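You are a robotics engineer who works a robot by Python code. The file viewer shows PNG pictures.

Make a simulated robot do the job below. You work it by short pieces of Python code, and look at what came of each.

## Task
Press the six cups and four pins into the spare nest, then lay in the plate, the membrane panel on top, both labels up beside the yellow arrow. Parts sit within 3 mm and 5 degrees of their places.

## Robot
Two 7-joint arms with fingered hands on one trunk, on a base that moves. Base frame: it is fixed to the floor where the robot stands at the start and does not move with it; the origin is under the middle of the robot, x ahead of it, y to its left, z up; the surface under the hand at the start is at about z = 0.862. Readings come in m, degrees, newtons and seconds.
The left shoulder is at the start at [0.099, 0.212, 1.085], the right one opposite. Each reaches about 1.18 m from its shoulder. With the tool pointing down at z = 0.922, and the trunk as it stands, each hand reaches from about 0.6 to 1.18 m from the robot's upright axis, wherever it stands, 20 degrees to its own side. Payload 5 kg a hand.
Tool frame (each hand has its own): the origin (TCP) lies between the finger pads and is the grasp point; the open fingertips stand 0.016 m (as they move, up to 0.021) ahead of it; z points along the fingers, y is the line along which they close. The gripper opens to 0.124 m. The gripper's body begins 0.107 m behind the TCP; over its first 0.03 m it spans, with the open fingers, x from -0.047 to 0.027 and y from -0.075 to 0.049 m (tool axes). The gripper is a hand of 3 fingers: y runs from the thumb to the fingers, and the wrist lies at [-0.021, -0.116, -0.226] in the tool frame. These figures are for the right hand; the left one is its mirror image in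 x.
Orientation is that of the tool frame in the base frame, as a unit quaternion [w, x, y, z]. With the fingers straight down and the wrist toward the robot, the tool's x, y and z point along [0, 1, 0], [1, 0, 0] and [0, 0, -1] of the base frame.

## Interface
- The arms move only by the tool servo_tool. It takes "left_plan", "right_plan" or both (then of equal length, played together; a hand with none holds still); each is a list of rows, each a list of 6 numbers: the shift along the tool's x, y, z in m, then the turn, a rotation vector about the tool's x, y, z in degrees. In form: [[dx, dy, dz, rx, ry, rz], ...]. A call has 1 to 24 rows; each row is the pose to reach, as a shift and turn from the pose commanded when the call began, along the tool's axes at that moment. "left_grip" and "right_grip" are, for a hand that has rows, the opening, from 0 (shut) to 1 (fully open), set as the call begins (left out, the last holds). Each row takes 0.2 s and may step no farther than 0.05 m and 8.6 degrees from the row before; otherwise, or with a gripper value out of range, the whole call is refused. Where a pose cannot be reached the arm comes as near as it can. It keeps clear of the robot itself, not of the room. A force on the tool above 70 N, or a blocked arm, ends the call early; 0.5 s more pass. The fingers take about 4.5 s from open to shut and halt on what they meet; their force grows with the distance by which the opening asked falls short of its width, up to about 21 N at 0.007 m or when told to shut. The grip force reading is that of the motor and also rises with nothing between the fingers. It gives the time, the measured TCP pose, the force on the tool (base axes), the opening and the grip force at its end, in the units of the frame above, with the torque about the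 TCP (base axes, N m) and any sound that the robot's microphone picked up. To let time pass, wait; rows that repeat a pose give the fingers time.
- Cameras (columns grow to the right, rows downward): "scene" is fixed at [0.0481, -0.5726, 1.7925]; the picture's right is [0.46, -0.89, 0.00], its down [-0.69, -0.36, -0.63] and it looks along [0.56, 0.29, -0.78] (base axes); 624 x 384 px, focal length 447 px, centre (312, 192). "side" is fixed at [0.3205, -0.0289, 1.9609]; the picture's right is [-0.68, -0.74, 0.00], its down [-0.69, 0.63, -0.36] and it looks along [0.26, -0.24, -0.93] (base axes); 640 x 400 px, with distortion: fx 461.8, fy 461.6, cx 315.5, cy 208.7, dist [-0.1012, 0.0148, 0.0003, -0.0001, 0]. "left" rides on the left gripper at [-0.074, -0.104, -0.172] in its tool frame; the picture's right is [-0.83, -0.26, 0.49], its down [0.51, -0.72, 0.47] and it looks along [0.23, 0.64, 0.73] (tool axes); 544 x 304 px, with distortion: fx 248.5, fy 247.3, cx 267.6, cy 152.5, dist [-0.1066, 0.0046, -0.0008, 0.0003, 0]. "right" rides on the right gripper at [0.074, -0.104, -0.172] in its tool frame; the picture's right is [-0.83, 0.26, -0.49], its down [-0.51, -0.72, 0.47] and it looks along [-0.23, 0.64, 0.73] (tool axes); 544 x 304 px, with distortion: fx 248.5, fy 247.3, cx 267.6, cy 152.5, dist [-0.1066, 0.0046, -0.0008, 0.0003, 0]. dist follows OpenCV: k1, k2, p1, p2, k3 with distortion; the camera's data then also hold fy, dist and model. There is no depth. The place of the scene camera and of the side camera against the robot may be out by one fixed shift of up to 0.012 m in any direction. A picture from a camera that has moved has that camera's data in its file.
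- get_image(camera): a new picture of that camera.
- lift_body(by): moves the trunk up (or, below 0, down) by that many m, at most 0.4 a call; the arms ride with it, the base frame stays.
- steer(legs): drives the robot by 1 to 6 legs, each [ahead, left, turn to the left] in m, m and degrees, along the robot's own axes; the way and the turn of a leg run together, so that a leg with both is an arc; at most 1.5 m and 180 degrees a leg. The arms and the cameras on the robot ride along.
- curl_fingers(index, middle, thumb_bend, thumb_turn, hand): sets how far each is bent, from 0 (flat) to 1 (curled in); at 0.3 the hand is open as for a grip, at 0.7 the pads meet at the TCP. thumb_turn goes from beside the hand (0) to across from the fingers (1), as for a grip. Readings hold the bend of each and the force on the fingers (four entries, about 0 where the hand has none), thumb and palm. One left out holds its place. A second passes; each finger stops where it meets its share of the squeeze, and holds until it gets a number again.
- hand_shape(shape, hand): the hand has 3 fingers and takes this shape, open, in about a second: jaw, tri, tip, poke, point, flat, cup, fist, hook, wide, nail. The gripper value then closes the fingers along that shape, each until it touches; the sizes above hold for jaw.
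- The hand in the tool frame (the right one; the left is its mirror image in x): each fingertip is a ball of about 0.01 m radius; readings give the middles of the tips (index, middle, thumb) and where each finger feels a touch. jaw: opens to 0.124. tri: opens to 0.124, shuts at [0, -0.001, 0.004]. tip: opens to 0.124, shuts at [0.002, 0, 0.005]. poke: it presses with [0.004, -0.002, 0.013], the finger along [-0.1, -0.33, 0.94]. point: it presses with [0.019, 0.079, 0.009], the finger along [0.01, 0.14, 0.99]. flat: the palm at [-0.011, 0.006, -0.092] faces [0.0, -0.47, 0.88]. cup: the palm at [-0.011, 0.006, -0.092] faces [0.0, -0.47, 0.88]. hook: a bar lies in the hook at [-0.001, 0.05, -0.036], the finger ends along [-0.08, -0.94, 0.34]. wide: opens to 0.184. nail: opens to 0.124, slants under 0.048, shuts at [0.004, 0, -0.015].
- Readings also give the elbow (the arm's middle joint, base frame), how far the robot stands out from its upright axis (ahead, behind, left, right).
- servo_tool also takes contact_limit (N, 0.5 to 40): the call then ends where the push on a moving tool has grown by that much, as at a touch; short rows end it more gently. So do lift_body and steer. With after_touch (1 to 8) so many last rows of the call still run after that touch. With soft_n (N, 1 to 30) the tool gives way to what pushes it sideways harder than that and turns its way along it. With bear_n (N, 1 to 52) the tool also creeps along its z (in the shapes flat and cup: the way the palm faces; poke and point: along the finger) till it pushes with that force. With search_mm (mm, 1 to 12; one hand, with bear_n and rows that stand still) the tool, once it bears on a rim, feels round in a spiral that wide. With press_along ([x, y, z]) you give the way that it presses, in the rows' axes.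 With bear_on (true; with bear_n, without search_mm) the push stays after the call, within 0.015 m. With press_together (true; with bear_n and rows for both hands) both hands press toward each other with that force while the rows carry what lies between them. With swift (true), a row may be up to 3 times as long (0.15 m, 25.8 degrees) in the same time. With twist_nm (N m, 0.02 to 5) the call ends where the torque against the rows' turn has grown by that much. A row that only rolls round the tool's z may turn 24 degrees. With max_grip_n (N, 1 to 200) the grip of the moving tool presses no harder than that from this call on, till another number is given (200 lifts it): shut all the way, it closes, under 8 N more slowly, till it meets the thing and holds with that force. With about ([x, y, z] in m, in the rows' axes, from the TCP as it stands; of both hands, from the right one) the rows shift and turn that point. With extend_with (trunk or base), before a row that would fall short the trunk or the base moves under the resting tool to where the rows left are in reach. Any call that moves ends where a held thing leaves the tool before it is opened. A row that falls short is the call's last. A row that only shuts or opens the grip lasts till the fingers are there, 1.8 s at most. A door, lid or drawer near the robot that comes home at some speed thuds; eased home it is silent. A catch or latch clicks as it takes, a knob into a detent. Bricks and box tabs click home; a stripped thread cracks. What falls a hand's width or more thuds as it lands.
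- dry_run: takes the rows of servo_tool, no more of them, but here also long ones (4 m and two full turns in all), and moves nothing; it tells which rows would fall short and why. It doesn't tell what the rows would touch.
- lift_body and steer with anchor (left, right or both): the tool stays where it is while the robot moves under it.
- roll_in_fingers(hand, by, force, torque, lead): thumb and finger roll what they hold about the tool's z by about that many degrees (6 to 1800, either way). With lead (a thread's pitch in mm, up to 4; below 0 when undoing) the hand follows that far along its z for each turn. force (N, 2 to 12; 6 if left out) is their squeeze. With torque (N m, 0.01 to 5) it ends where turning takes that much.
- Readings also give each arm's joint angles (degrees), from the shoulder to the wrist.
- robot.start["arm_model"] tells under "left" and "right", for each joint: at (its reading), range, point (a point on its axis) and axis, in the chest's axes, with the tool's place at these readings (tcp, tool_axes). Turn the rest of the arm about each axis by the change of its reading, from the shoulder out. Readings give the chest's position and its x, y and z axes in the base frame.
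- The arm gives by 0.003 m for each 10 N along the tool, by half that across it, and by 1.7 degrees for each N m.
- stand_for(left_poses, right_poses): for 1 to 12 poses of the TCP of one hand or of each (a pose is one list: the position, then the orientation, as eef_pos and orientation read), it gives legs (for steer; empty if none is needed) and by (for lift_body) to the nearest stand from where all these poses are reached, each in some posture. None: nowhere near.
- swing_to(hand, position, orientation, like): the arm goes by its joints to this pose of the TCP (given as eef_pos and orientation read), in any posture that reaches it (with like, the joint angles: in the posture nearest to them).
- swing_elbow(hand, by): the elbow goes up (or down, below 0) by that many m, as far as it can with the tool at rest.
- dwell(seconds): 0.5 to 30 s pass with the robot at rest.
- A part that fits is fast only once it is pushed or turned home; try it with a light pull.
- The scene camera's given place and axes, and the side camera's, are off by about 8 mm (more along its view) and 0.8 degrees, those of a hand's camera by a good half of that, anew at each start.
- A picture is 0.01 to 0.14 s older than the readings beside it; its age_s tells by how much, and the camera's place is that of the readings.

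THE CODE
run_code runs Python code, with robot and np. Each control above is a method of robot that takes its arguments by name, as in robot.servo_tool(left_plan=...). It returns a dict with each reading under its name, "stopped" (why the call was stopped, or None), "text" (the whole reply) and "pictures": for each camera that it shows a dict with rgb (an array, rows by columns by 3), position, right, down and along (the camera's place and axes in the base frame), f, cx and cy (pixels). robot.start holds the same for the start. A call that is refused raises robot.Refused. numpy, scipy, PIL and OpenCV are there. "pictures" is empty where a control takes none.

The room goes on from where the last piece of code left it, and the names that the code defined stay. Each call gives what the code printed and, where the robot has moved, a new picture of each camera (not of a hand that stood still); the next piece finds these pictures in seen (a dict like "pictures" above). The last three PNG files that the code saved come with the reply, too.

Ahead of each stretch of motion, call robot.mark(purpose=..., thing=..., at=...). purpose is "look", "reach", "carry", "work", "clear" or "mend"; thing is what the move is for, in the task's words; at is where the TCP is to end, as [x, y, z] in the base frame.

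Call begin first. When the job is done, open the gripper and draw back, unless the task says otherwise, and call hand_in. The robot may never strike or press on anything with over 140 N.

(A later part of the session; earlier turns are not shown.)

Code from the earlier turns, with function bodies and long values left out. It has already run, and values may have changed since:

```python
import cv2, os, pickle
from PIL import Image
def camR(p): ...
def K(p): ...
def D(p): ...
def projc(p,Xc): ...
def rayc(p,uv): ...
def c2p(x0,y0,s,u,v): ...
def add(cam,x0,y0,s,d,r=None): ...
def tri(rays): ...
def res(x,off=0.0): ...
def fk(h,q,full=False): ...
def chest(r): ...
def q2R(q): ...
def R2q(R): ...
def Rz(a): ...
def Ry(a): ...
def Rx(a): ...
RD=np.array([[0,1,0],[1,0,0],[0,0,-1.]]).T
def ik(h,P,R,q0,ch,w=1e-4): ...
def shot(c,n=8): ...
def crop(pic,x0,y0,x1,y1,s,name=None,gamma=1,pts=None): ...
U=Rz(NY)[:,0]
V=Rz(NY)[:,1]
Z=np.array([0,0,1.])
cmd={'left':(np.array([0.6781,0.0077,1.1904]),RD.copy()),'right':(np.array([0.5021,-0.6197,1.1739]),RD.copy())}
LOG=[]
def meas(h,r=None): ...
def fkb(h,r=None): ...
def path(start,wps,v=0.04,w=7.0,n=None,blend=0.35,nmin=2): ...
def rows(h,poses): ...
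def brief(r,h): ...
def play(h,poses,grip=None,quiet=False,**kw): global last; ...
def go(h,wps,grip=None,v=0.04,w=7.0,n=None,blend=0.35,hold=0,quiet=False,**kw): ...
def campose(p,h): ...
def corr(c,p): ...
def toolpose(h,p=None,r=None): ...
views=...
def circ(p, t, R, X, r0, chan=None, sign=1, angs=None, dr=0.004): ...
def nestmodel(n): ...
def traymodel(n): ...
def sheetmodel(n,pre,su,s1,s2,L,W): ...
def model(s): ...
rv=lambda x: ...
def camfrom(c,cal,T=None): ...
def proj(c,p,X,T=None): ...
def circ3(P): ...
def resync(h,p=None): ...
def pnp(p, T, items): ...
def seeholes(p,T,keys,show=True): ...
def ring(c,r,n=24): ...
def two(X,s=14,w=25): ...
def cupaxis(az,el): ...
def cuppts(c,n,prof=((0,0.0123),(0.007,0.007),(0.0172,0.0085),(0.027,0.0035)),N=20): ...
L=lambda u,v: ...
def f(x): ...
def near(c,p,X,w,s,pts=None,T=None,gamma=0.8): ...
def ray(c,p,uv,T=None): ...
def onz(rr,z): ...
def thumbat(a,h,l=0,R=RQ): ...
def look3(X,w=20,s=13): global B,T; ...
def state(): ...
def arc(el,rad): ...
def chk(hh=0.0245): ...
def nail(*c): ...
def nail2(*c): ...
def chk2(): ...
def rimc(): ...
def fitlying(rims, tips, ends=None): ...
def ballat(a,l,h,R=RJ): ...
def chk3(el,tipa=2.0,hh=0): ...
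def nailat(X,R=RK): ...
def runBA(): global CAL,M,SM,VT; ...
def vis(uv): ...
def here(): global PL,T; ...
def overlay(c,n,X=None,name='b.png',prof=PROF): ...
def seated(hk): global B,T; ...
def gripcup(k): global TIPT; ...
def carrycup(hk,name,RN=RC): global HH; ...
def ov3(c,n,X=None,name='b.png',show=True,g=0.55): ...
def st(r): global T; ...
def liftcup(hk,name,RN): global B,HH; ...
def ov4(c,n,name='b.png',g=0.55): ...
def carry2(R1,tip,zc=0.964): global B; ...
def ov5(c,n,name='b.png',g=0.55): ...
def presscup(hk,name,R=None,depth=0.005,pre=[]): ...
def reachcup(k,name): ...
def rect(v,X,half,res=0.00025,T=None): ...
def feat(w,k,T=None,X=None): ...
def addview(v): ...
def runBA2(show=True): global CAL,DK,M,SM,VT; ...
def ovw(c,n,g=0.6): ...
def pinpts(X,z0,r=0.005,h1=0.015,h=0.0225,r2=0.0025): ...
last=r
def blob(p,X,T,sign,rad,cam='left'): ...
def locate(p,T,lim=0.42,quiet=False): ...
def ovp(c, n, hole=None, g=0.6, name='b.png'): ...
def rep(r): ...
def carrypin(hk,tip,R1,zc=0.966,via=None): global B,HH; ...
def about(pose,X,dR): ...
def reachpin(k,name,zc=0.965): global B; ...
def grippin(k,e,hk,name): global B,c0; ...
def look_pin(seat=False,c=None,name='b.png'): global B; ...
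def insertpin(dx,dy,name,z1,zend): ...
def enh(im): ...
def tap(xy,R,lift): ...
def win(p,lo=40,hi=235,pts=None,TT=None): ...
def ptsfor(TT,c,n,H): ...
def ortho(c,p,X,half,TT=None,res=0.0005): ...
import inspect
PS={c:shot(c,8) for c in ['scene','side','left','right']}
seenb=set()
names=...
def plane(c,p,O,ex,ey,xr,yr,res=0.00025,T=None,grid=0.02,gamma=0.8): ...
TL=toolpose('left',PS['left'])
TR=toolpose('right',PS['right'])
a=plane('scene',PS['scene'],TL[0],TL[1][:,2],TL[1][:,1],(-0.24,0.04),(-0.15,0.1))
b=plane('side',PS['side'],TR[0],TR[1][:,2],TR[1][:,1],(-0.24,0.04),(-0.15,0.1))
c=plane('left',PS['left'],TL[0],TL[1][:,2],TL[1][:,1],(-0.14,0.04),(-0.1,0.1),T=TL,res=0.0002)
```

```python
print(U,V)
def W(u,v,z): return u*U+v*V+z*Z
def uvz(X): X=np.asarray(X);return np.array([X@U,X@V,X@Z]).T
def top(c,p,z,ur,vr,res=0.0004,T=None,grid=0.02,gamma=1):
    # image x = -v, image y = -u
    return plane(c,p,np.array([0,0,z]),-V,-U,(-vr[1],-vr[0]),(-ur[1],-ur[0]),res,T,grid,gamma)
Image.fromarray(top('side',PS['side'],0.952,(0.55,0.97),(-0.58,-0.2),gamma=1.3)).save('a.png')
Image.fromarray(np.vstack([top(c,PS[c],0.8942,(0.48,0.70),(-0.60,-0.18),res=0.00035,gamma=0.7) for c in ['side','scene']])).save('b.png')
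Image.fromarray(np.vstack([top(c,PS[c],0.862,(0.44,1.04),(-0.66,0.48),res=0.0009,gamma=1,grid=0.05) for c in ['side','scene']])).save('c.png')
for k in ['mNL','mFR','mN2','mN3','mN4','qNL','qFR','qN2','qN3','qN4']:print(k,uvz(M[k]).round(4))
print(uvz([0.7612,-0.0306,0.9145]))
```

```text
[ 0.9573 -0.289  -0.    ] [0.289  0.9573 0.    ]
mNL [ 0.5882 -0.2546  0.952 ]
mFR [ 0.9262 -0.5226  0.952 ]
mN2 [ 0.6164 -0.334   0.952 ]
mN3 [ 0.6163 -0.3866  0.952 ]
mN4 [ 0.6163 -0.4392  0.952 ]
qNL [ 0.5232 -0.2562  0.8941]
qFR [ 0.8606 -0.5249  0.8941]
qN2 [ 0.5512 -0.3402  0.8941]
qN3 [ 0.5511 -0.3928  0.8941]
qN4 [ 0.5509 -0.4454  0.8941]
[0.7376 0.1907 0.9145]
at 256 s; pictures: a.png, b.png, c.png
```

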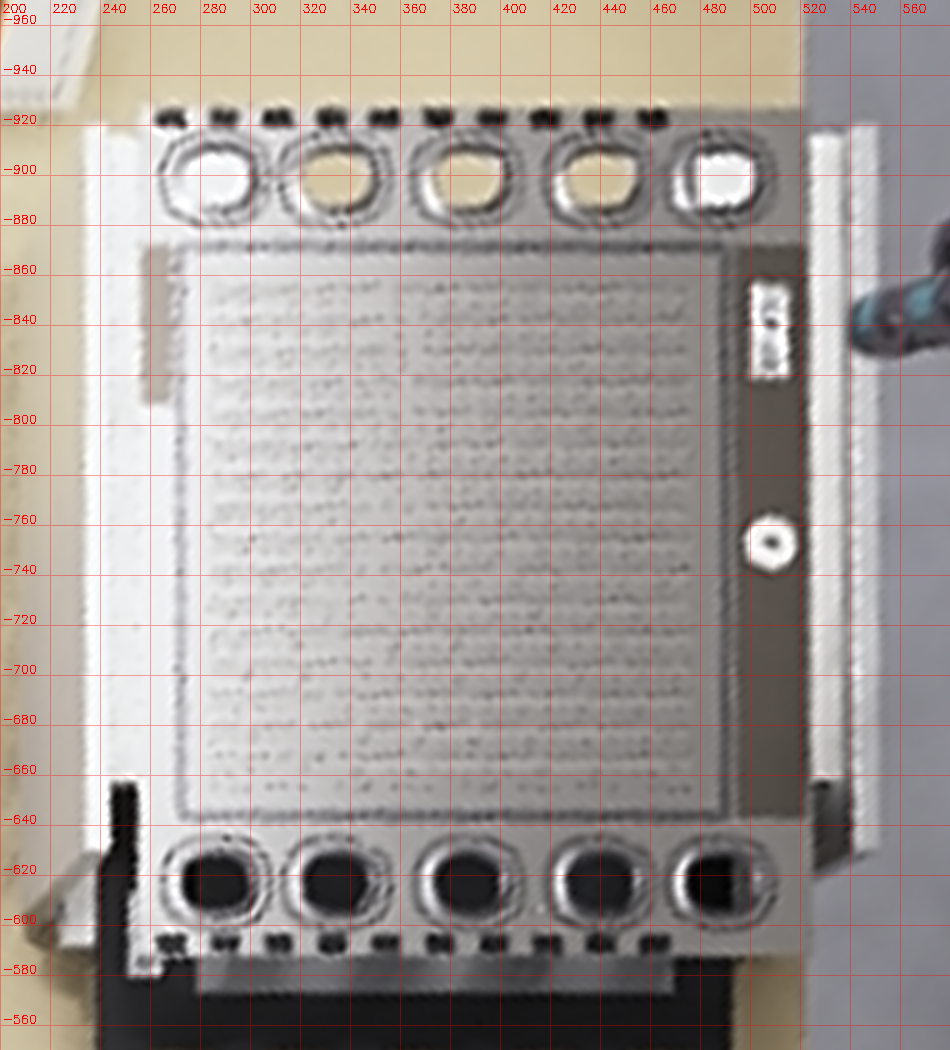

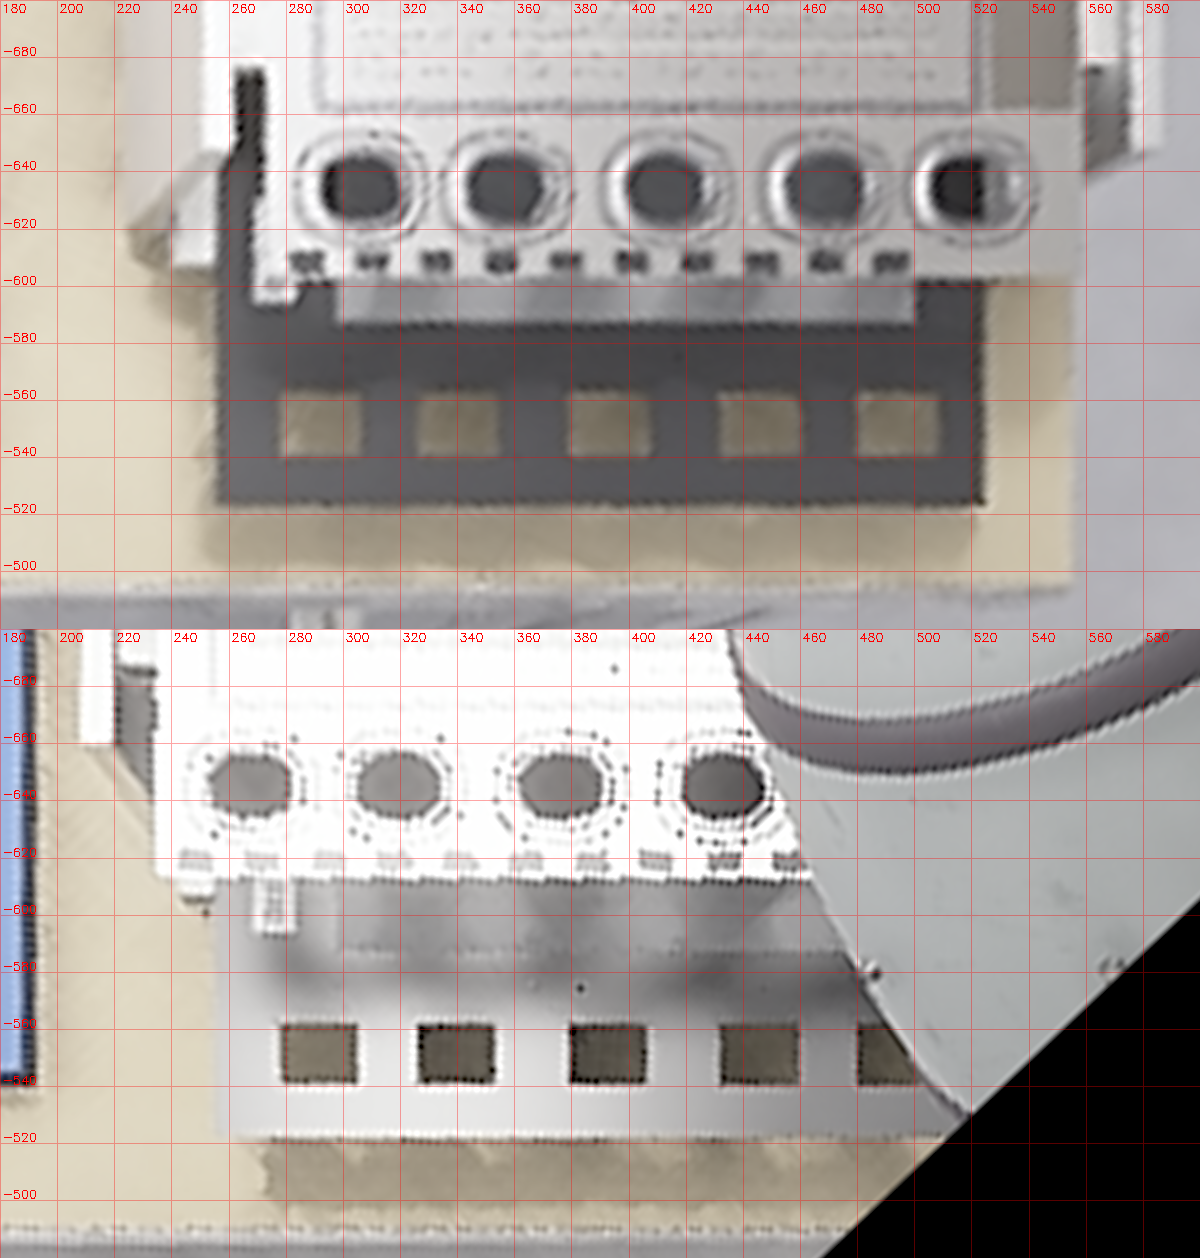

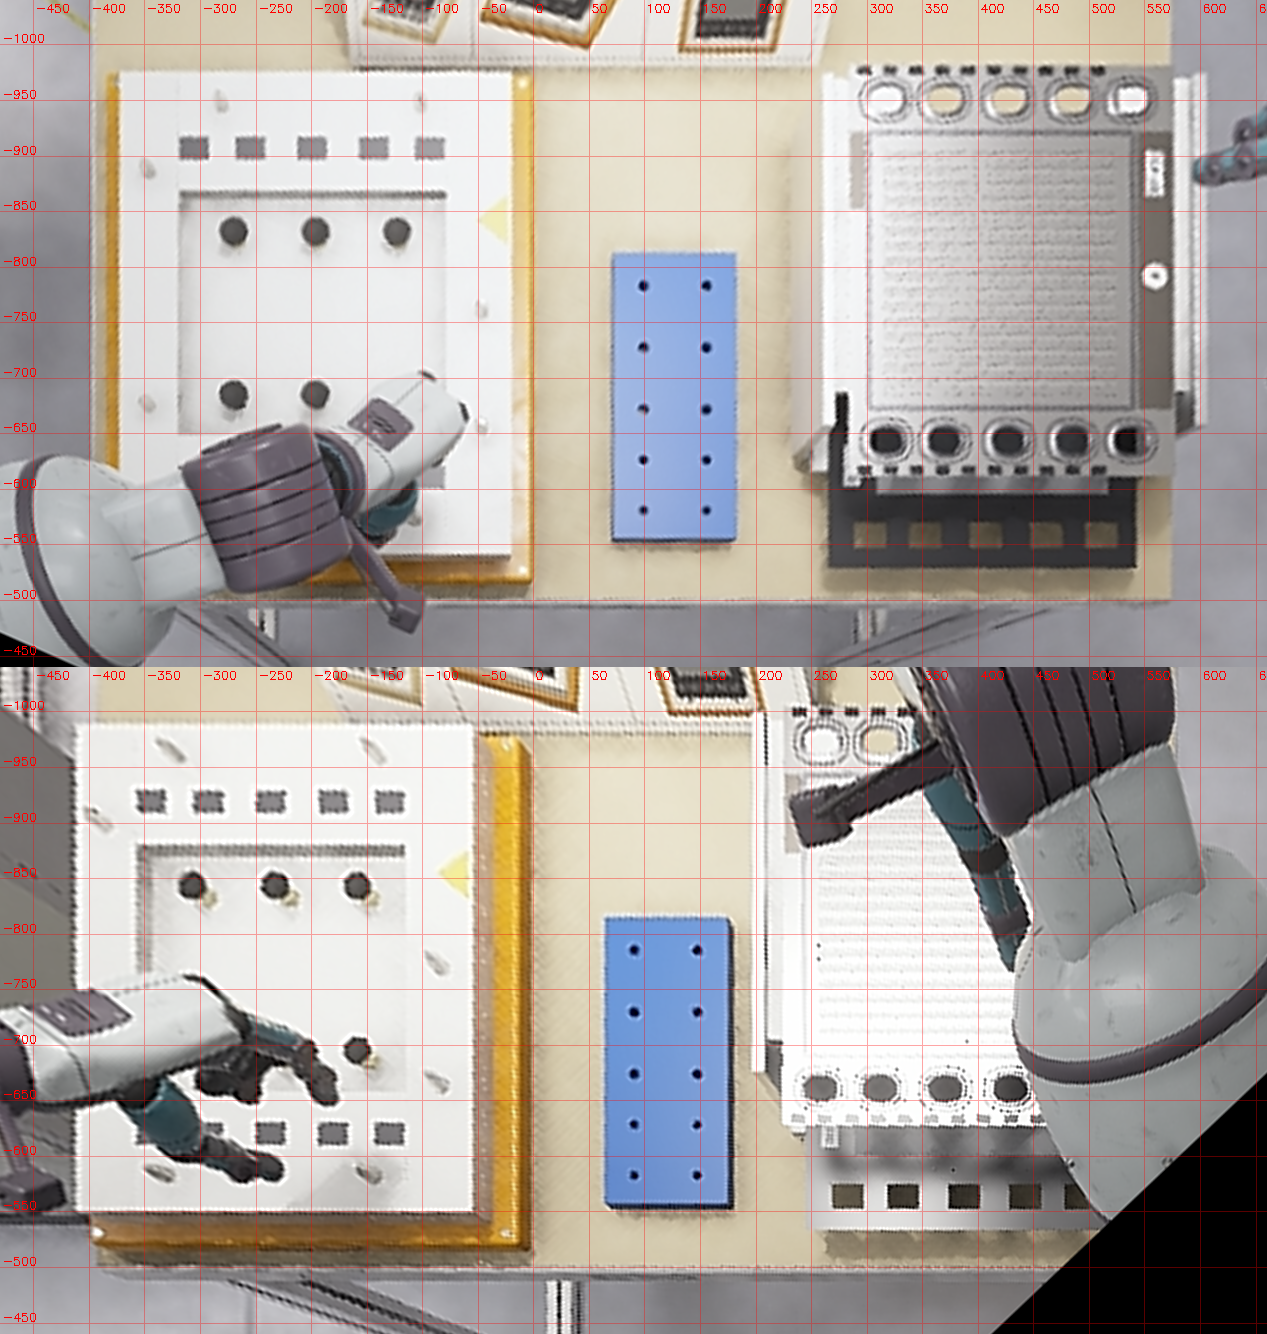

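```python
YAW=-16.88
def RH(p,yaw=0): return Rz(YAW+yaw)@RD@Rx(p-90)
print(RH(0).round(3))
print(cmd['right'])
def emu(pose,Bs):  # pose seen as if the base stood at Bs=(x,y,heading)
    Rb=Rz(Bs[2]);return Rb.T@(pose[0]-np.array([Bs[0],Bs[1],0])),Rb.T@pose[1]
LW=[(W(0.50,-0.41,0.975),RH(20)),(W(0.607,-0.41,0.952),RH(20)),(W(0.59,-0.41,1.04),RH(-15)),(W(0.58,-0.1,1.04),RH(-15)),(W(0.59,0.17,1.04),RH(-15)),(W(0.595,0.17,1.0),RH(-6)),(W(0.59,0.17,0.95),RH(35)),(W(0.58,0.17,0.94),RH(60)),(W(0.53,0.17,0.94),RH(60)),(W(0.50,0.2,1.05),RH(40,-20)),
    (W(0.60,0.15,1.18),RH(0,-90)),(W(0.60,0.05,1.18),RH(0,-90)),(W(0.58,0.10,1.12),RH(-8,-45)),(W(0.59,0.17,1.04),RH(-8))]
RW=[(W(0.45,-0.42,0.93),RH(25)),(W(0.54,-0.42,0.894),RH(25)),(W(0.45,-0.42,0.90),RH(0)),(W(0.30,-0.42,0.91),RH(-10)),(W(0.28,-0.42,1.05),RH(-10,10)),(W(0.42,-0.35,1.16),RH(-10,45)),(W(0.60,-0.25,1.18),RH(-10,90)),(W(0.60,-0.35,1.18),RH(0,90))]
for bu in [-0.30]:
    b=W(bu,-0.10,0);Bs=(b[0],b[1],YAW)
    for h,Wp in(('left',LW),('right',RW)):
        try:
            r=robot.dry_run(**{h+'_plan':rows(h,[emu(w,Bs) for w in Wp])});print(bu,h,r['text'])
        except Exception as e: print(h,e)
        q=np.array(last[h+'_joint angles']);prev=cmd[h]
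        for w in Wp:
            e=emu(w,Bs)
            for P,R in path(prev,[e],v=0.06,w=12): q,e1,e2,el=ik(h,P,R,q,chest(last))
            prev=e;print(h,uvz(w[0]).round(2),q.round(0),round(e1,4),round(e2,1),uvz(Rz(Bs[2])@el+b).round(2))
```

```text
[[ 0.29   0.     0.957]
 [ 0.957 -0.    -0.29 ]
 [ 0.     1.    -0.   ]]
(array([ 0.5021, -0.6197,  1.1739]), array([[ 0.,  1.,  0.],
       [ 1.,  0.,  0.],
       [ 0.,  0., -1.]]))
-0.3 left every row is in reach
left fingertips at the last pose, as now bent (base frame): [[0.889, 0.27, 1.075], [0.833, 0.284, 1.028], [0.897, 0.271, 1.006]]
left [ 0.5  -0.41  0.98] [ 89.  -6. -70.  93. -53. -79.  71.] 0.0 0.0 [0.18 0.03 0.81]
left [ 0.61 -0.41  0.95] [ 98.  -6. -75.  77. -47. -74.  85.] 0.0 0.0 [0.22 0.03 0.87]
left [ 0.59 -0.41  1.04] [ 98.  -8. -77.  65. -86. -75. 105.] 0.0 0.0 [0.22 0.01 0.87]
left [ 0.58 -0.1   1.04] [ 84.  24. -60.  98. -90. -61. 108.] 0.0 0.0 [0.14 0.28 0.8 ]
left [0.59 0.17 1.04] [ 80.  49. -53. 100. -90. -59. 131.] 0.0 0.0 [0.05 0.46 0.86]
left [0.6  0.17 1.  ] [ 74.  48. -46. 103. -84. -50. 125.] 0.0 0.0 [0.02 0.45 0.83]
left [0.59 0.17 0.95] [ 76.  52. -39. 115.  -9. -48.  67.] 0.0 0.0 [0.02 0.47 0.86]
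left [0.58 0.17 0.94] [ 93.  54. -48. 112.  26. -64.  52.] 0.0 0.0 [0.06 0.48 0.94]
left [0.53 0.17 0.94] [ 93.  60. -51. 120.  26. -65.  58.] 0.0 0.0 [0.03 0.51 0.96]
left [0.5  0.2  1.05] [ 88.  75. -44. 121.  30. -27.  55.] 0.0 0.0 [-0.07  0.57  1.01]
left [0.6  0.15 1.18] [111.  39. -57.  50.  12.  79.  95.] 0.0 0.0 [0.18 0.39 1.  ]
left [0.6  0.05 1.18] [109.  35. -55.  58.  10.  70.  91.] 0.0 0.0 [0.2  0.36 0.98]
left [0.58 0.1  1.12] [ 76.  41. -27.  95.  22.  27.  43.] 0.0 0.0 [0.06 0.41 0.82]
left [0.59 0.17 1.04] [ 58.   9.   2. 105.  11.   8.  -2.] 0.0 0.0 [0.01 0.19 0.66]
-0.3 right every row is in reach
right fingertips at the last pose, as now bent (base frame): [[0.891, -0.245, 1.252], [0.916, -0.244, 1.253], [0.9, -0.247, 1.109]]
right [ 0.45 -0.42  0.93] [-29. 109.  36. 131. -40. -70. 126.] 0.0 0.0 [-0.03 -0.76  1.13]
right [ 0.54 -0.42  0.89] [-37. 118.  43. 117. -40. -69. 133.] 0.0 0.0 [ 0.04 -0.72  1.13]
right [ 0.45 -0.42  0.9 ] [-48. 119.  40. 118. -66. -97. 137.] 0.0 0.0 [ 0.05 -0.72  1.08]
right [ 0.3  -0.42  0.91] [ -54.  111.   36.  129.  -87. -109.  128.] 0.0 0.0 [-0.01 -0.75  1.05]
right [ 0.28 -0.42  1.05] [ -1.  82.   7. 141. -89. -71. 138.] 0.0 0.0 [-0.21 -0.79  1.02]
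right [ 0.42 -0.35  1.16] [ 130.   77. -104.  118.  -97.  -57.  172.] 0.0103 12.3 [-0.06 -0.77  1.08]
right [ 0.6  -0.25  1.18] [ 148.   31. -143.   62.  -93.  -99.  172.] 0.0604 72.2 [ 0.2  -0.54  1.21]
right [ 0.6  -0.35  1.18] [ 153.   36. -147.   58.  -98. -100.  172.] 0.088 81.4 [ 0.17 -0.58  1.23]
at 256 s; pictures: scene, side
```

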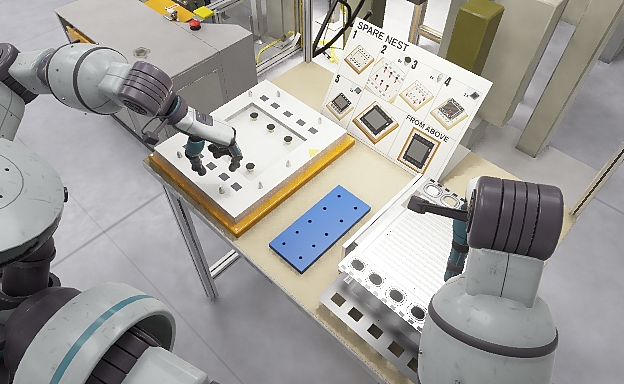

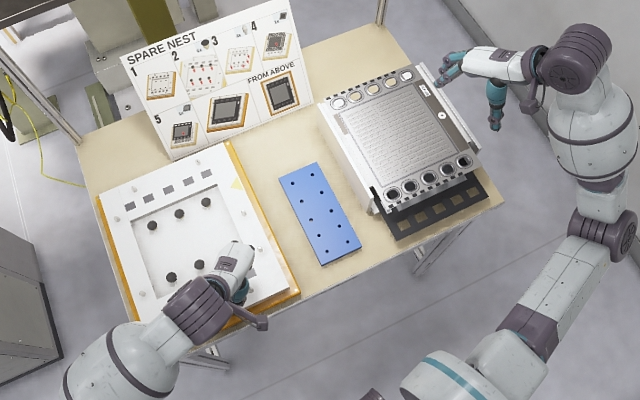

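```python
robot.mark(purpose='reach',thing='plate',at=[float(x) for x in W(0.607,-0.413,0.952)])
r=robot.steer(legs=[[-0.35,-0.04,-17.0]]);last=r;print(r['text'])
if not r['stopped']:
    r=robot.hand_shape(shape='jaw',hand='left');last=r
    print(r['left_fingertips'],r['left_grip_width'])
```

```text
time_s: 259.4
left_eef_pos: [0.1754, -0.2134, 0.9989]
left_orientation: [-0.033, 0.979, 0.2, -0.007]
left_force: [0.1, -0.8, 0.0]
left_wrist_torque: [0.01, -0.02, 0.01]
left_grip_width: 0.0503
left_grasp_force: 0.1
left_shape: tip
left_bend: [0.53, 0.93, 0.55, 1.0]
left_finger forces: [0.0, 0.1, 0.0, 0.0, 0.1, 0.0]
left_fingertips: [[-0.0017, 0.0352, 0.0055], [0.0133, -0.0047, -0.0573], [0.0002, -0.0349, 0.0029]]
left_joint angles: [131.3, 35.3, -74.6, 125.9, 82.0, -77.6, 42.7]
left_elbow: [0.2656, 0.3015, 1.1295]
right_eef_pos: [-0.052, -0.7274, 1.1746]
right_orientation: [0.0, 0.803, 0.596, 0.0]
right_force: [-0.1, 0.6, -0.1]
right_wrist_torque: [-0.03, -0.01, -0.03]
right_grip_width: 0.1237
right_grasp_force: 0.1
right_shape: jaw
right_bend: [0.3, 0.3, 0.3, 0.97]
right_finger forces: [0.1, 0.1, 0.1, 0.0, 0.2, 0.1]
right_fingertips: [[0.0082, 0.0712, 0.0036], [-0.0158, 0.0716, 0.0049], [0.0001, -0.0717, 0.0011]]
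right_joint angles: [37.4, 82.1, 51.3, 107.1, 88.2, -106.3, 11.4]
right_elbow: [-0.4384, -0.686, 1.0467]
trunk travel left (down, up): [-0.273, 0.29]
robot x, y, heading: [-0.3531, 0.012, -16.7]
stands out: [0.631, 0.297, 0.544, 0.766]
chest position: [-0.2737, -0.0135, 1.0963]
chest axes: [[0.7716, -0.234, -0.5916], [0.2902, 0.957, 0.0], [0.5661, -0.1717, 0.8063]]
[[-0.0078, 0.0689, 0.0037], [0.0169, 0.0625, 0.005], [0.0003, -0.0718, 0.0019]] 0.1131
at 260 s; pictures: scene, right, left, side
```

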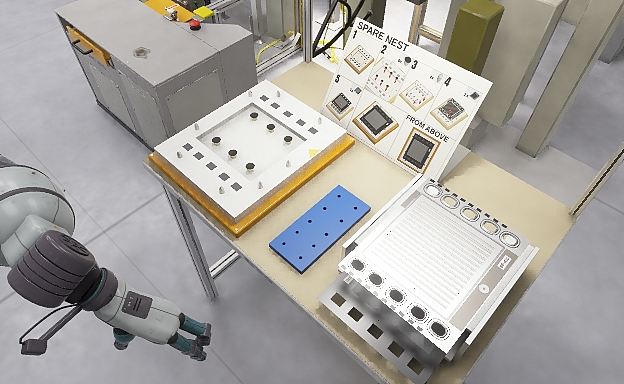

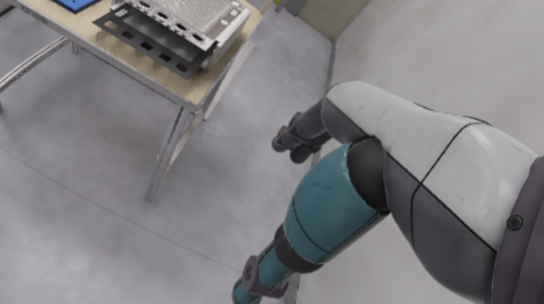

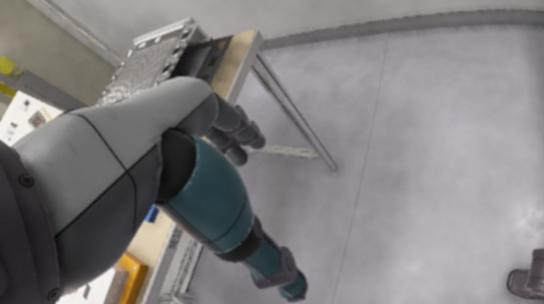

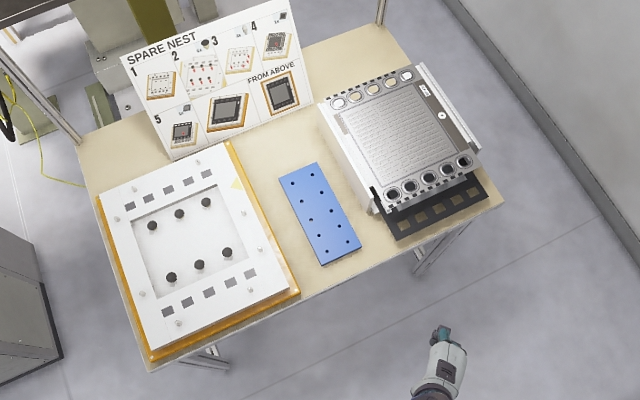

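```python
PE={c:shot(c,16) for c in ['scene','side','left','right']}
last=robot.get_image(camera='left');print(last.keys())
NC=uvz([0.7612,-0.0306,0.9145])
for c,n in(('side','a'),('scene','b')):
    im=top(c,PE[c],0.9145,(NC[0]-.22,NC[0]+.22),(NC[1]-.2,NC[1]+.2),gamma=2.2,grid=0)
    Image.fromarray(im).save(n+'.png')
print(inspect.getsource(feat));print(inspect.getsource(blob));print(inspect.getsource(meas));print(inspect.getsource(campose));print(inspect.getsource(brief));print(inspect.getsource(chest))
print(list(M.keys()))
```

```text
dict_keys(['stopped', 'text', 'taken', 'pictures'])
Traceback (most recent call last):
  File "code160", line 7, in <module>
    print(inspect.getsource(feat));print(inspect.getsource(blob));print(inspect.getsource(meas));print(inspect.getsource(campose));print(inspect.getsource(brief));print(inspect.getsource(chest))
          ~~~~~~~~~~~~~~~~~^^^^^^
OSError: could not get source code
at 261 s; pictures: a.png, b.png
```

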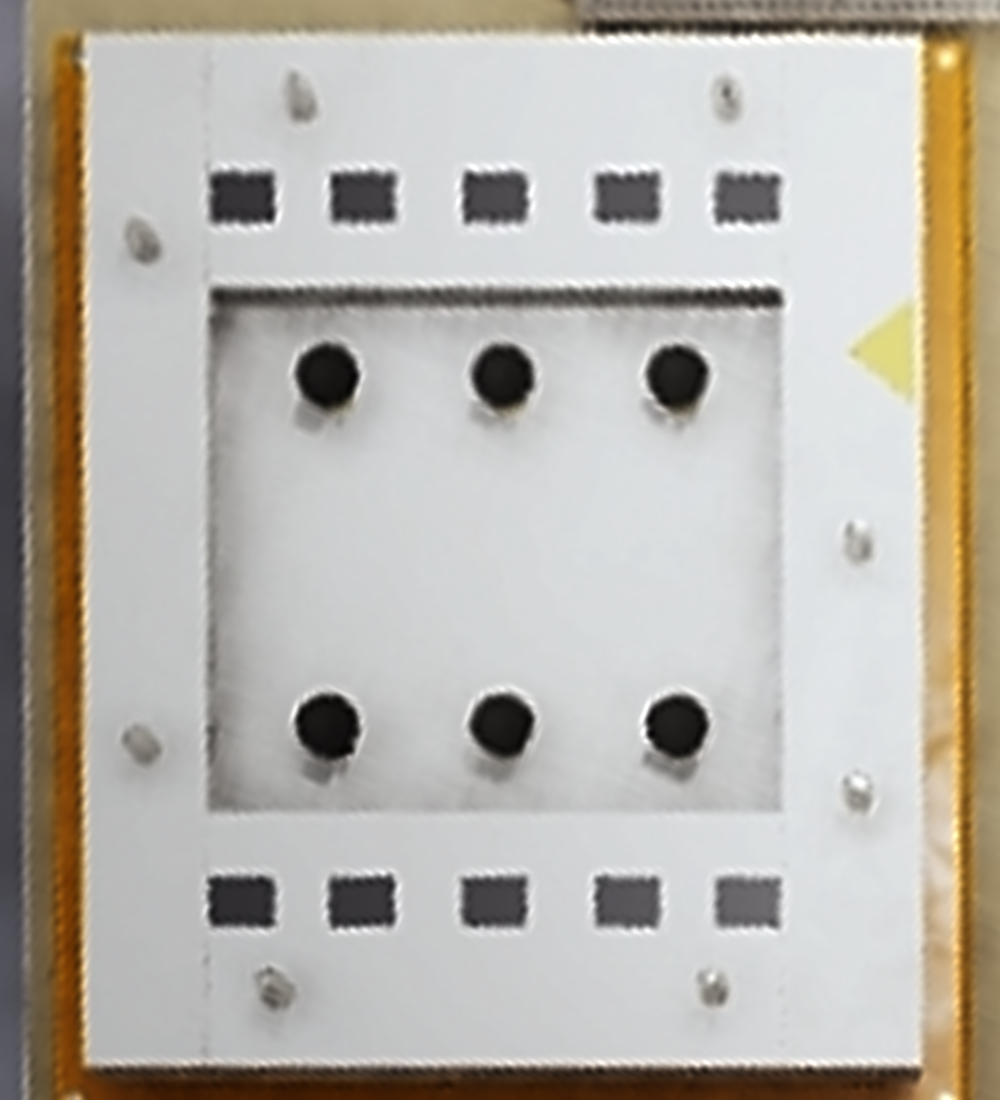

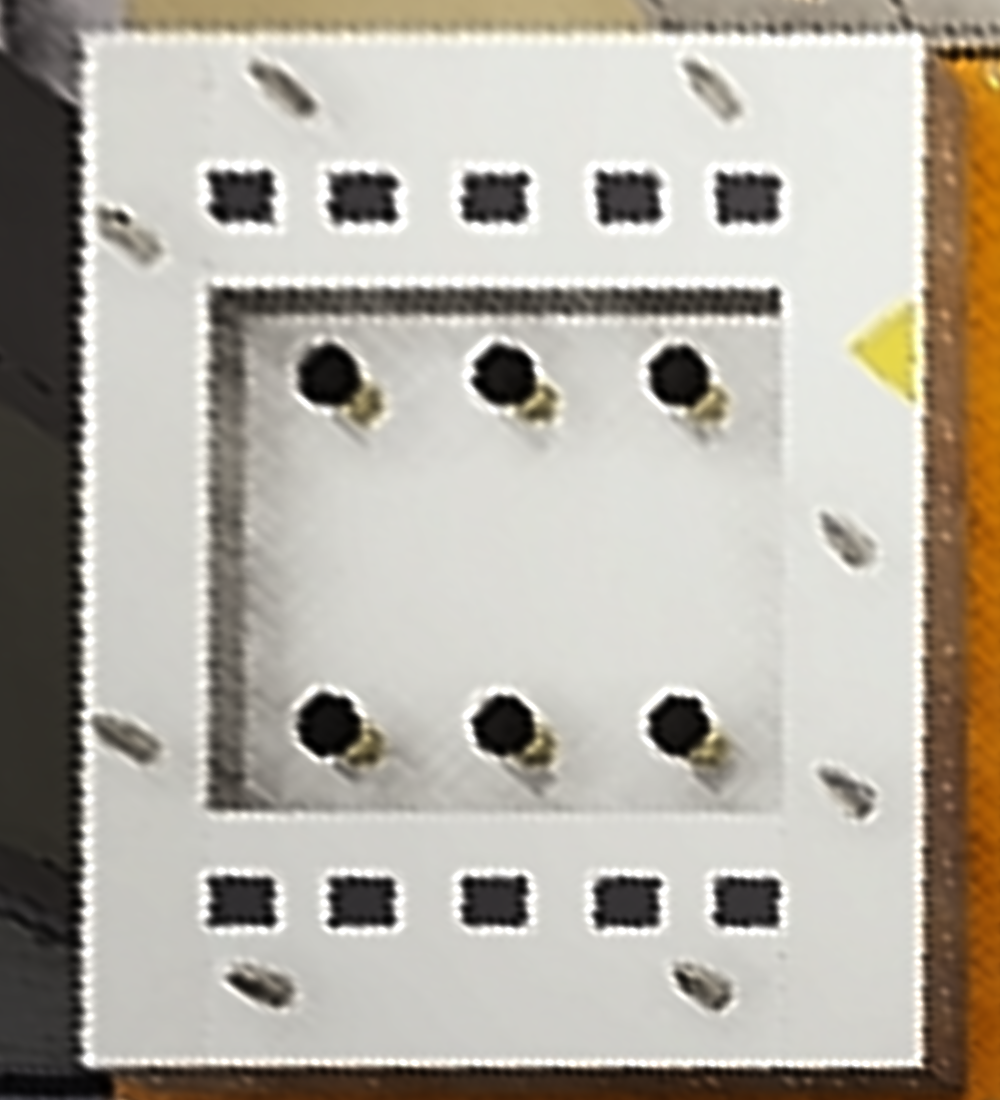

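```python
last=r
print(last['time_s'])
TL=toolpose('left',PE['left']);TR=toolpose('right',PE['right'])
pts=np.array([M[k] for k in M if k[0] in 'mq'])
crop(PE['right'],30,0,290,130,5,'a.png',gamma=0.7,pts=proj('right',PE['right'],pts,TR))
crop(PE['left'],70,0,290,130,5,'b.png',gamma=0.7,pts=proj('left',PE['left'],pts,TL))
tips=np.array([[-0.008,0.0712,0.0036],[0.0158,0.0716,0.0049],[0,-0.0718,0.0019]])@TL[1].T+TL[0]
a=crop(PE['scene'],100,300,230,380,7,None,gamma=0.6,pts=proj('scene',PE['scene'],tips))
Image.fromarray(a).save('c.png')
print(list(M.keys()))
```

```text
260.2
['hFL', 'hFM', 'hFR', 'hNL', 'hNM', 'hNR', 'pNL', 'pNR', 'pRF', 'pRN', 'cFL', 'cFR', 'cNL', 'cNR', 'rFL', 'rFR', 'sF1', 'sN1', 'sF2', 'sN2', 'sF3', 'sN3', 'sF4', 'sN4', 'sF5', 'sN5', 'c1', 'c2', 'c3', 'c4', 'c5', 'c6', 'p1', 'p2', 'p3', 'p4', 'tFL', 'tFR', 'tNR', 'mNL', 'mNR', 'mFL', 'mFR', 'mF1', 'mN1', 'mF2', 'mN2', 'mF3', 'mN3', 'mF4', 'mN4', 'mF5', 'mN5', 'qNL', 'qNR', 'qFL', 'qFR', 'qF1', 'qN1', 'qF2', 'qN2', 'qF3', 'qN3', 'qF4', 'qN4', 'qF5', 'qN5']
at 261 s; pictures: a.png, b.png, c.png
```

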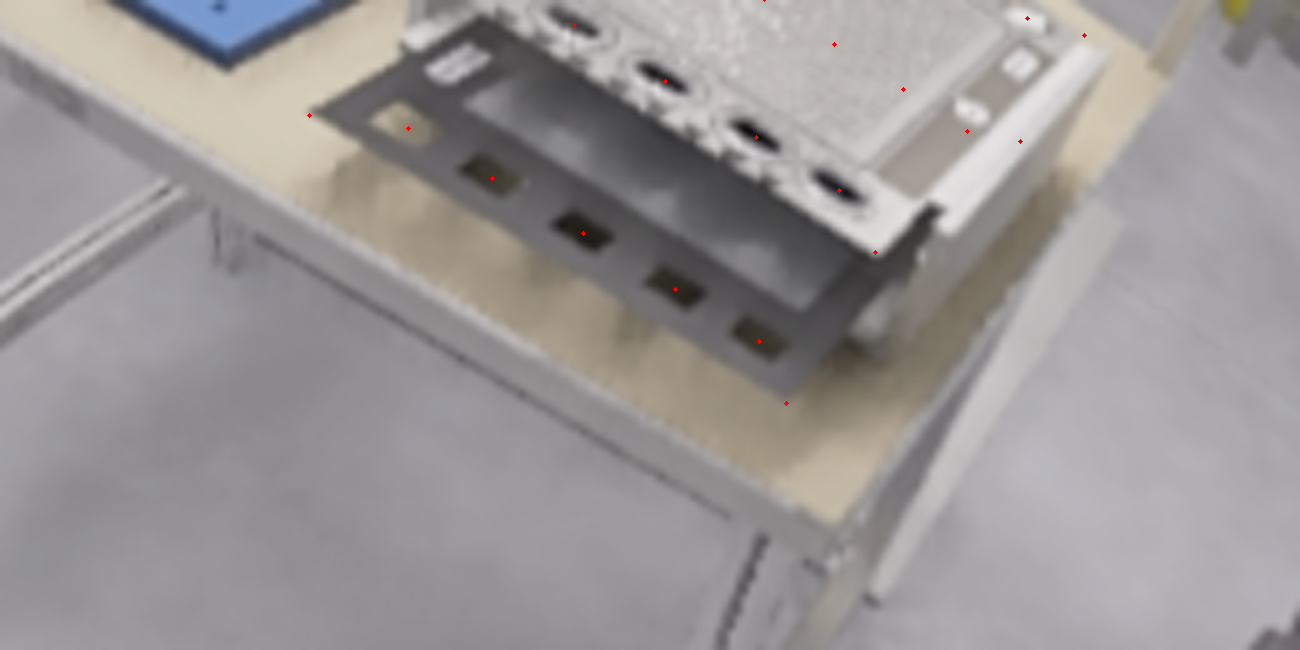

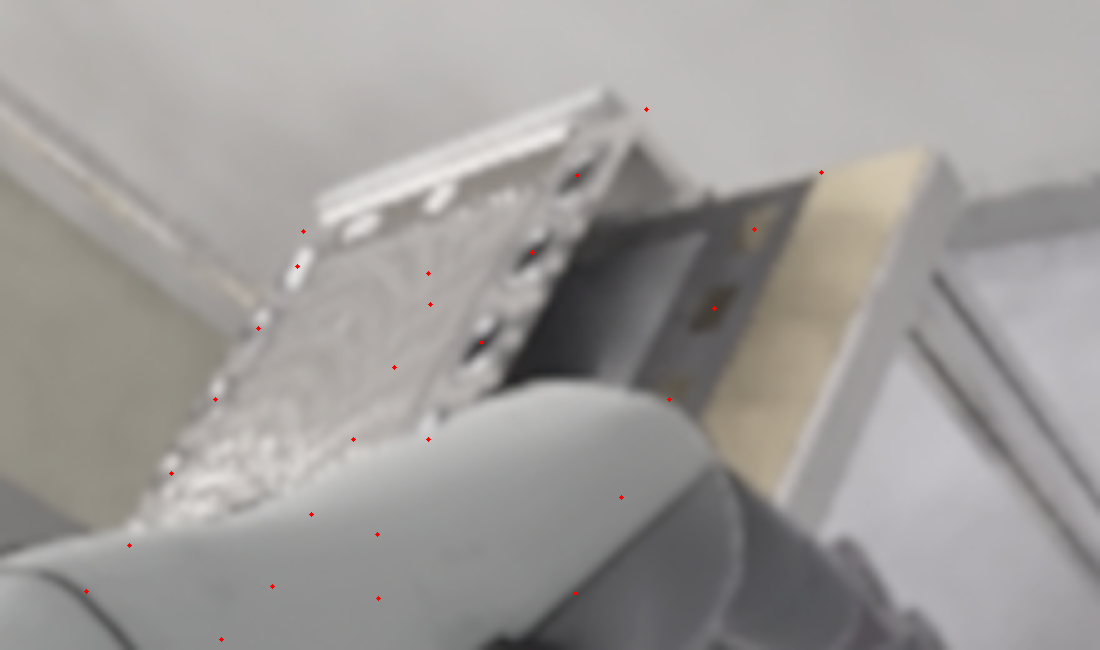

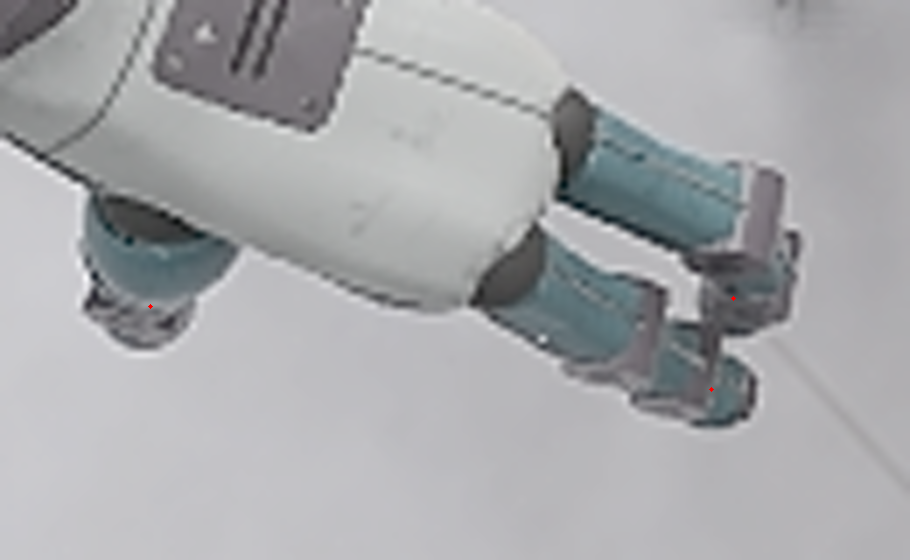

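```python
cmd['left']=TL;cmd['right']=TR
def dry(h,wps,**kw):
    ps=path(cmd[h],wps,**kw)
    if len(ps)>24: ps=[ps[int(round(i))] for i in np.linspace(0,len(ps)-1,24)]
    t=robot.dry_run(**{h+'_plan':rows(h,ps)})['text'];print(len(ps),t.split('\n')[0] if 'every row' in t else t);return 'every row' in t
wps=[(W(0.46,-0.345,0.965),RH(28,-6)),(W(0.555,-0.363,0.954),RH(12))]
if dry('left',wps,n=20):
    robot.mark(purpose='reach',thing='plate',at=[float(x) for x in W(0.606,-0.363,0.954)])
    r=go('left',wps,grip=0.22,n=20,blend=1.5)
    print(uvz(r['left_elbow']))
```

```text
20 every row is in reach
t 265.2 stopped None
   eef_pos [0.4262, -0.5091, 0.9556];   force [-0.5, 0.2, -0.3];   wrist_torque [0.0, -0.01, 0.01];   grip_width 0.0262;   grasp_force 0.0;   finger forces [0.1, 0.0, 0.0, 0.0, 0.0, 0.1];   fingertips [[-0.0083, 0.023, 0.0054], [0.0144, 0.0229, 0.0054], [0.0002, -0.0245, 0.0044]];   bend [0.62, 0.61, 0.62, 1.0];   joint angles [114.3, 0.0, -99.7, 81.0, -36.5, -88.5, 103.1];
   cmd [ 0.4264 -0.5079  0.954 ] fk [ 0.427  -0.5072  0.9554] rot err [ 0.09 -0.23 -0.08]
   + left joints allow a turn about the tool's z of [130.0, -100.0]
[0.2249 0.0852 0.9816]
at 265 s; pictures: scene, left, side
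```

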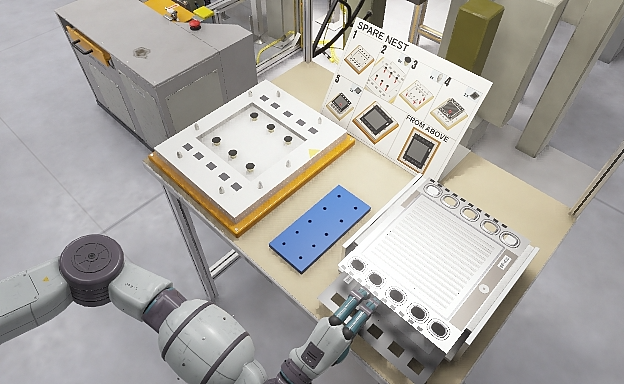

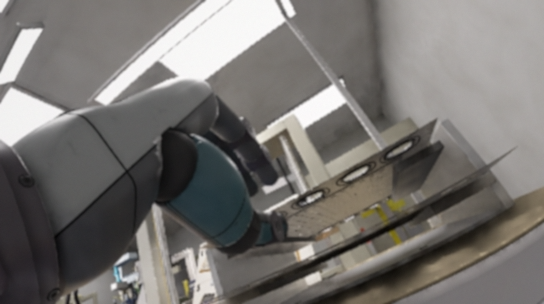

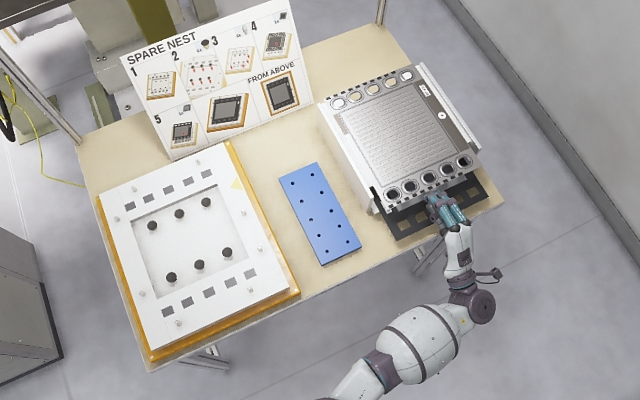

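```python
PA={c:shot(c,8) for c in ['scene','side','left']}
TL=toolpose('left',PA['left']);print(uvz(TL[0]),uvz(cmd['left'][0]))
def tipsW(h,T,r=None): r=r or last;return np.array(r[h+'_fingertips'])@T[1].T+T[0]
def edge(a,b,n=12): return np.linspace(M[a],M[b],n)
pts=np.r_[edge('mNL','mNR'),edge('qNL','qNR'),[M['mN%d'%i] for i in range(1,6)],tipsW('left',TL),np.linspace(W(.5,-.3,.862),W(.5,-.57,.862),14)]
crop(PA['left'],200,90,544,304,4,'a.png',gamma=0.7,pts=proj('left',PA['left'],pts,TL))
a=near('scene',PA['scene'],TL[0],45,7,tipsW('left',TL));b=near('side',PA['side'],TL[0],45,7,tipsW('left',TL))
Image.fromarray(np.hstack([a,b])).save('b.png')
print(uvz(camfrom('left',CAL['left'],TL)[0]))
```

```text
[ 0.5558 -0.3626  0.9553] [ 0.555 -0.363  0.954]
scene origin 322 262 scale 7
side origin 388 157 scale 7
[ 0.3623 -0.4362  0.8853]
at 265 s; pictures: a.png, b.png
```

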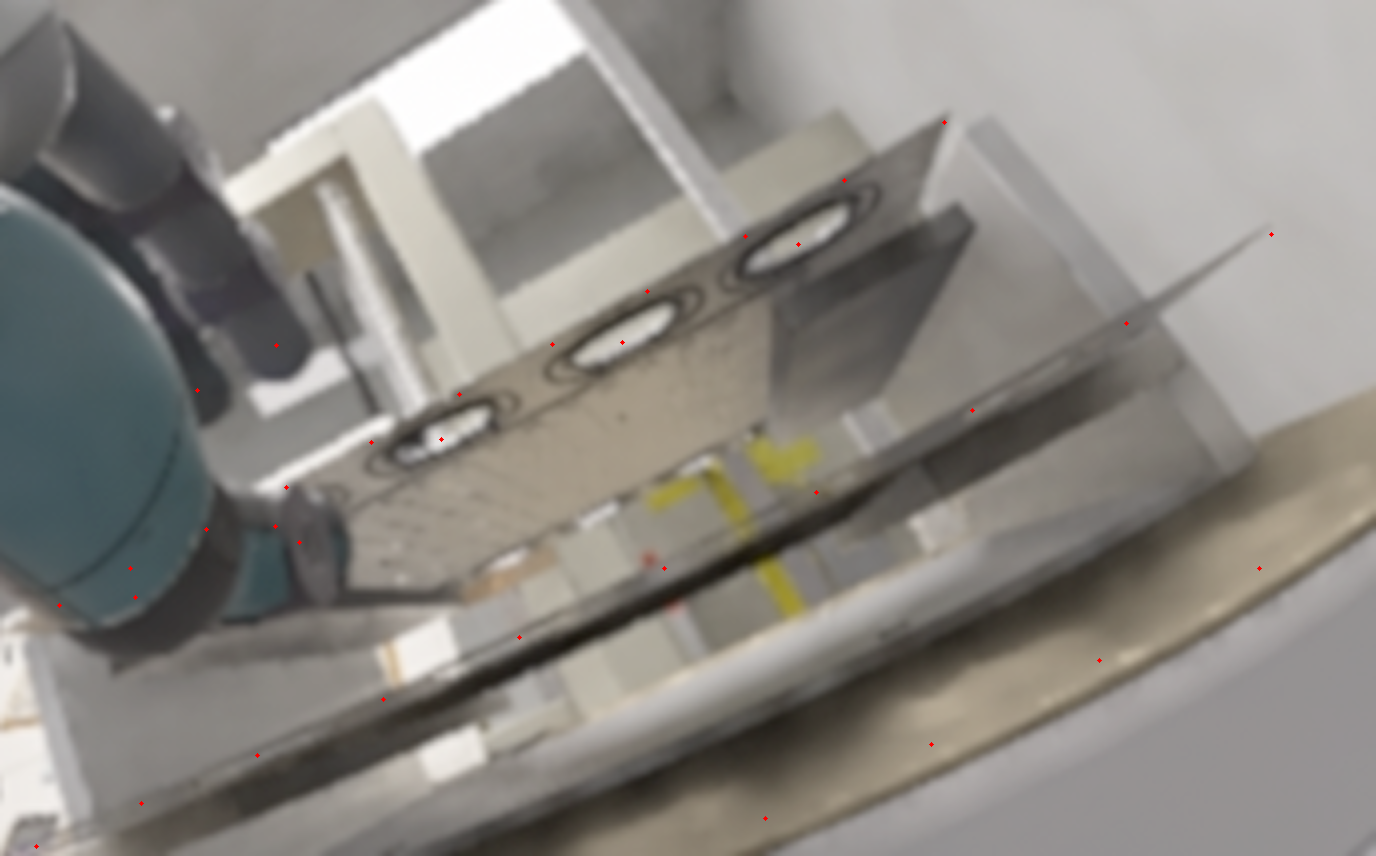

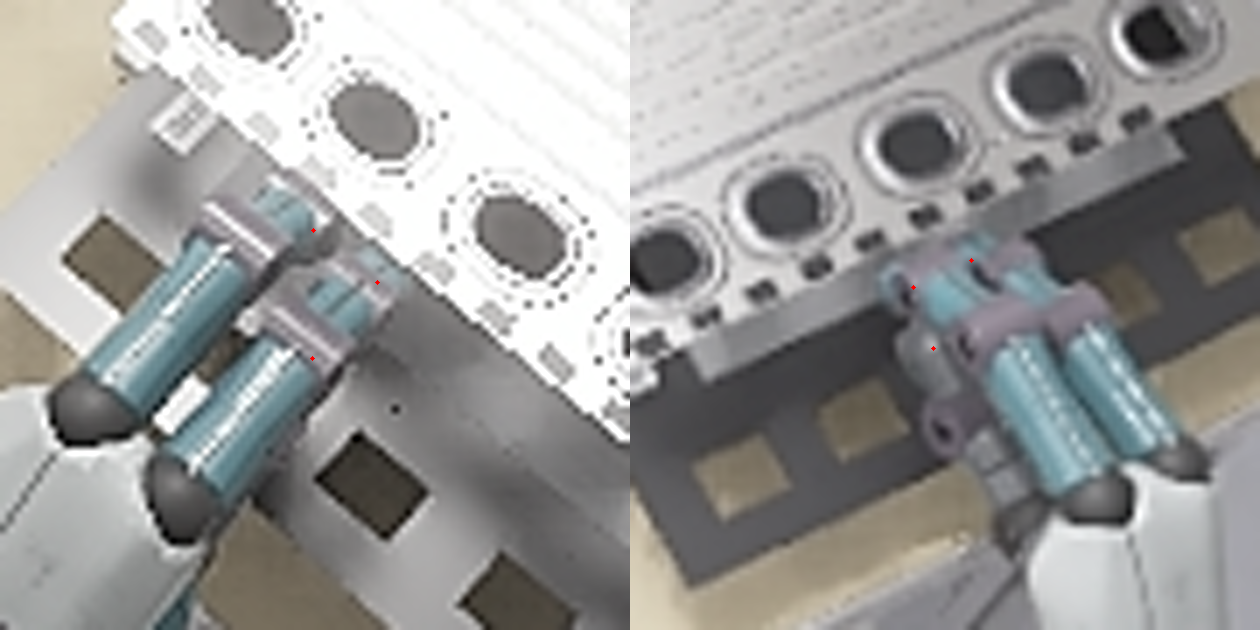

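```python
r=go('left',[(W(0.606,-0.363,0.9525),RH(12))],n=5,quiet=True)
print(r['left_force'],r['left_finger forces'])
if not r['stopped']:
    r=play('left',[cmd['left']]*2,grip=0.0,max_grip_n=200)
```

```text
[0.1, -0.2, -0.6] [0.0, 0.0, 0.0, 0.1, 0.0, 0.1]
t 268.4 stopped None
   eef_pos [0.475, -0.5216, 0.9537];   force [0.6, -0.2, 2.8];   wrist_torque [-0.08, -0.14, 0.01];   grip_width 0.0;   grasp_force 21.4;   finger forces [14.4, 6.1, 0.0, 0.0, 18.0, 0.0];   fingertips [[-0.0082, 0.0086, 0.0058], [0.016, 0.0092, 0.0044], [-0.0001, -0.0089, 0.0034]];   bend [0.7, 0.7, 0.7, 1.0];   joint angles [114.4, -1.7, -99.1, 72.4, -36.8, -82.6, 106.8];
   cmd [ 0.4752 -0.5227  0.9525] fk [ 0.4753 -0.5215  0.9545] rot err [-0.07 -0.44 -0.19]
   + left_mean force [0.23, -0.02, 0.95]
   + left_touch [[-0.0083, 0.002, 0.0059], [0.0152, 0.0013, 0.0062], [-0.0003, -0.0012, 0.001]]
   + right_mean force [0.06, -0.09, -0.04]
   + left joints allow a turn about the tool's z of [120.0, -90.0]
at 268 s; pictures: scene, left, side
```

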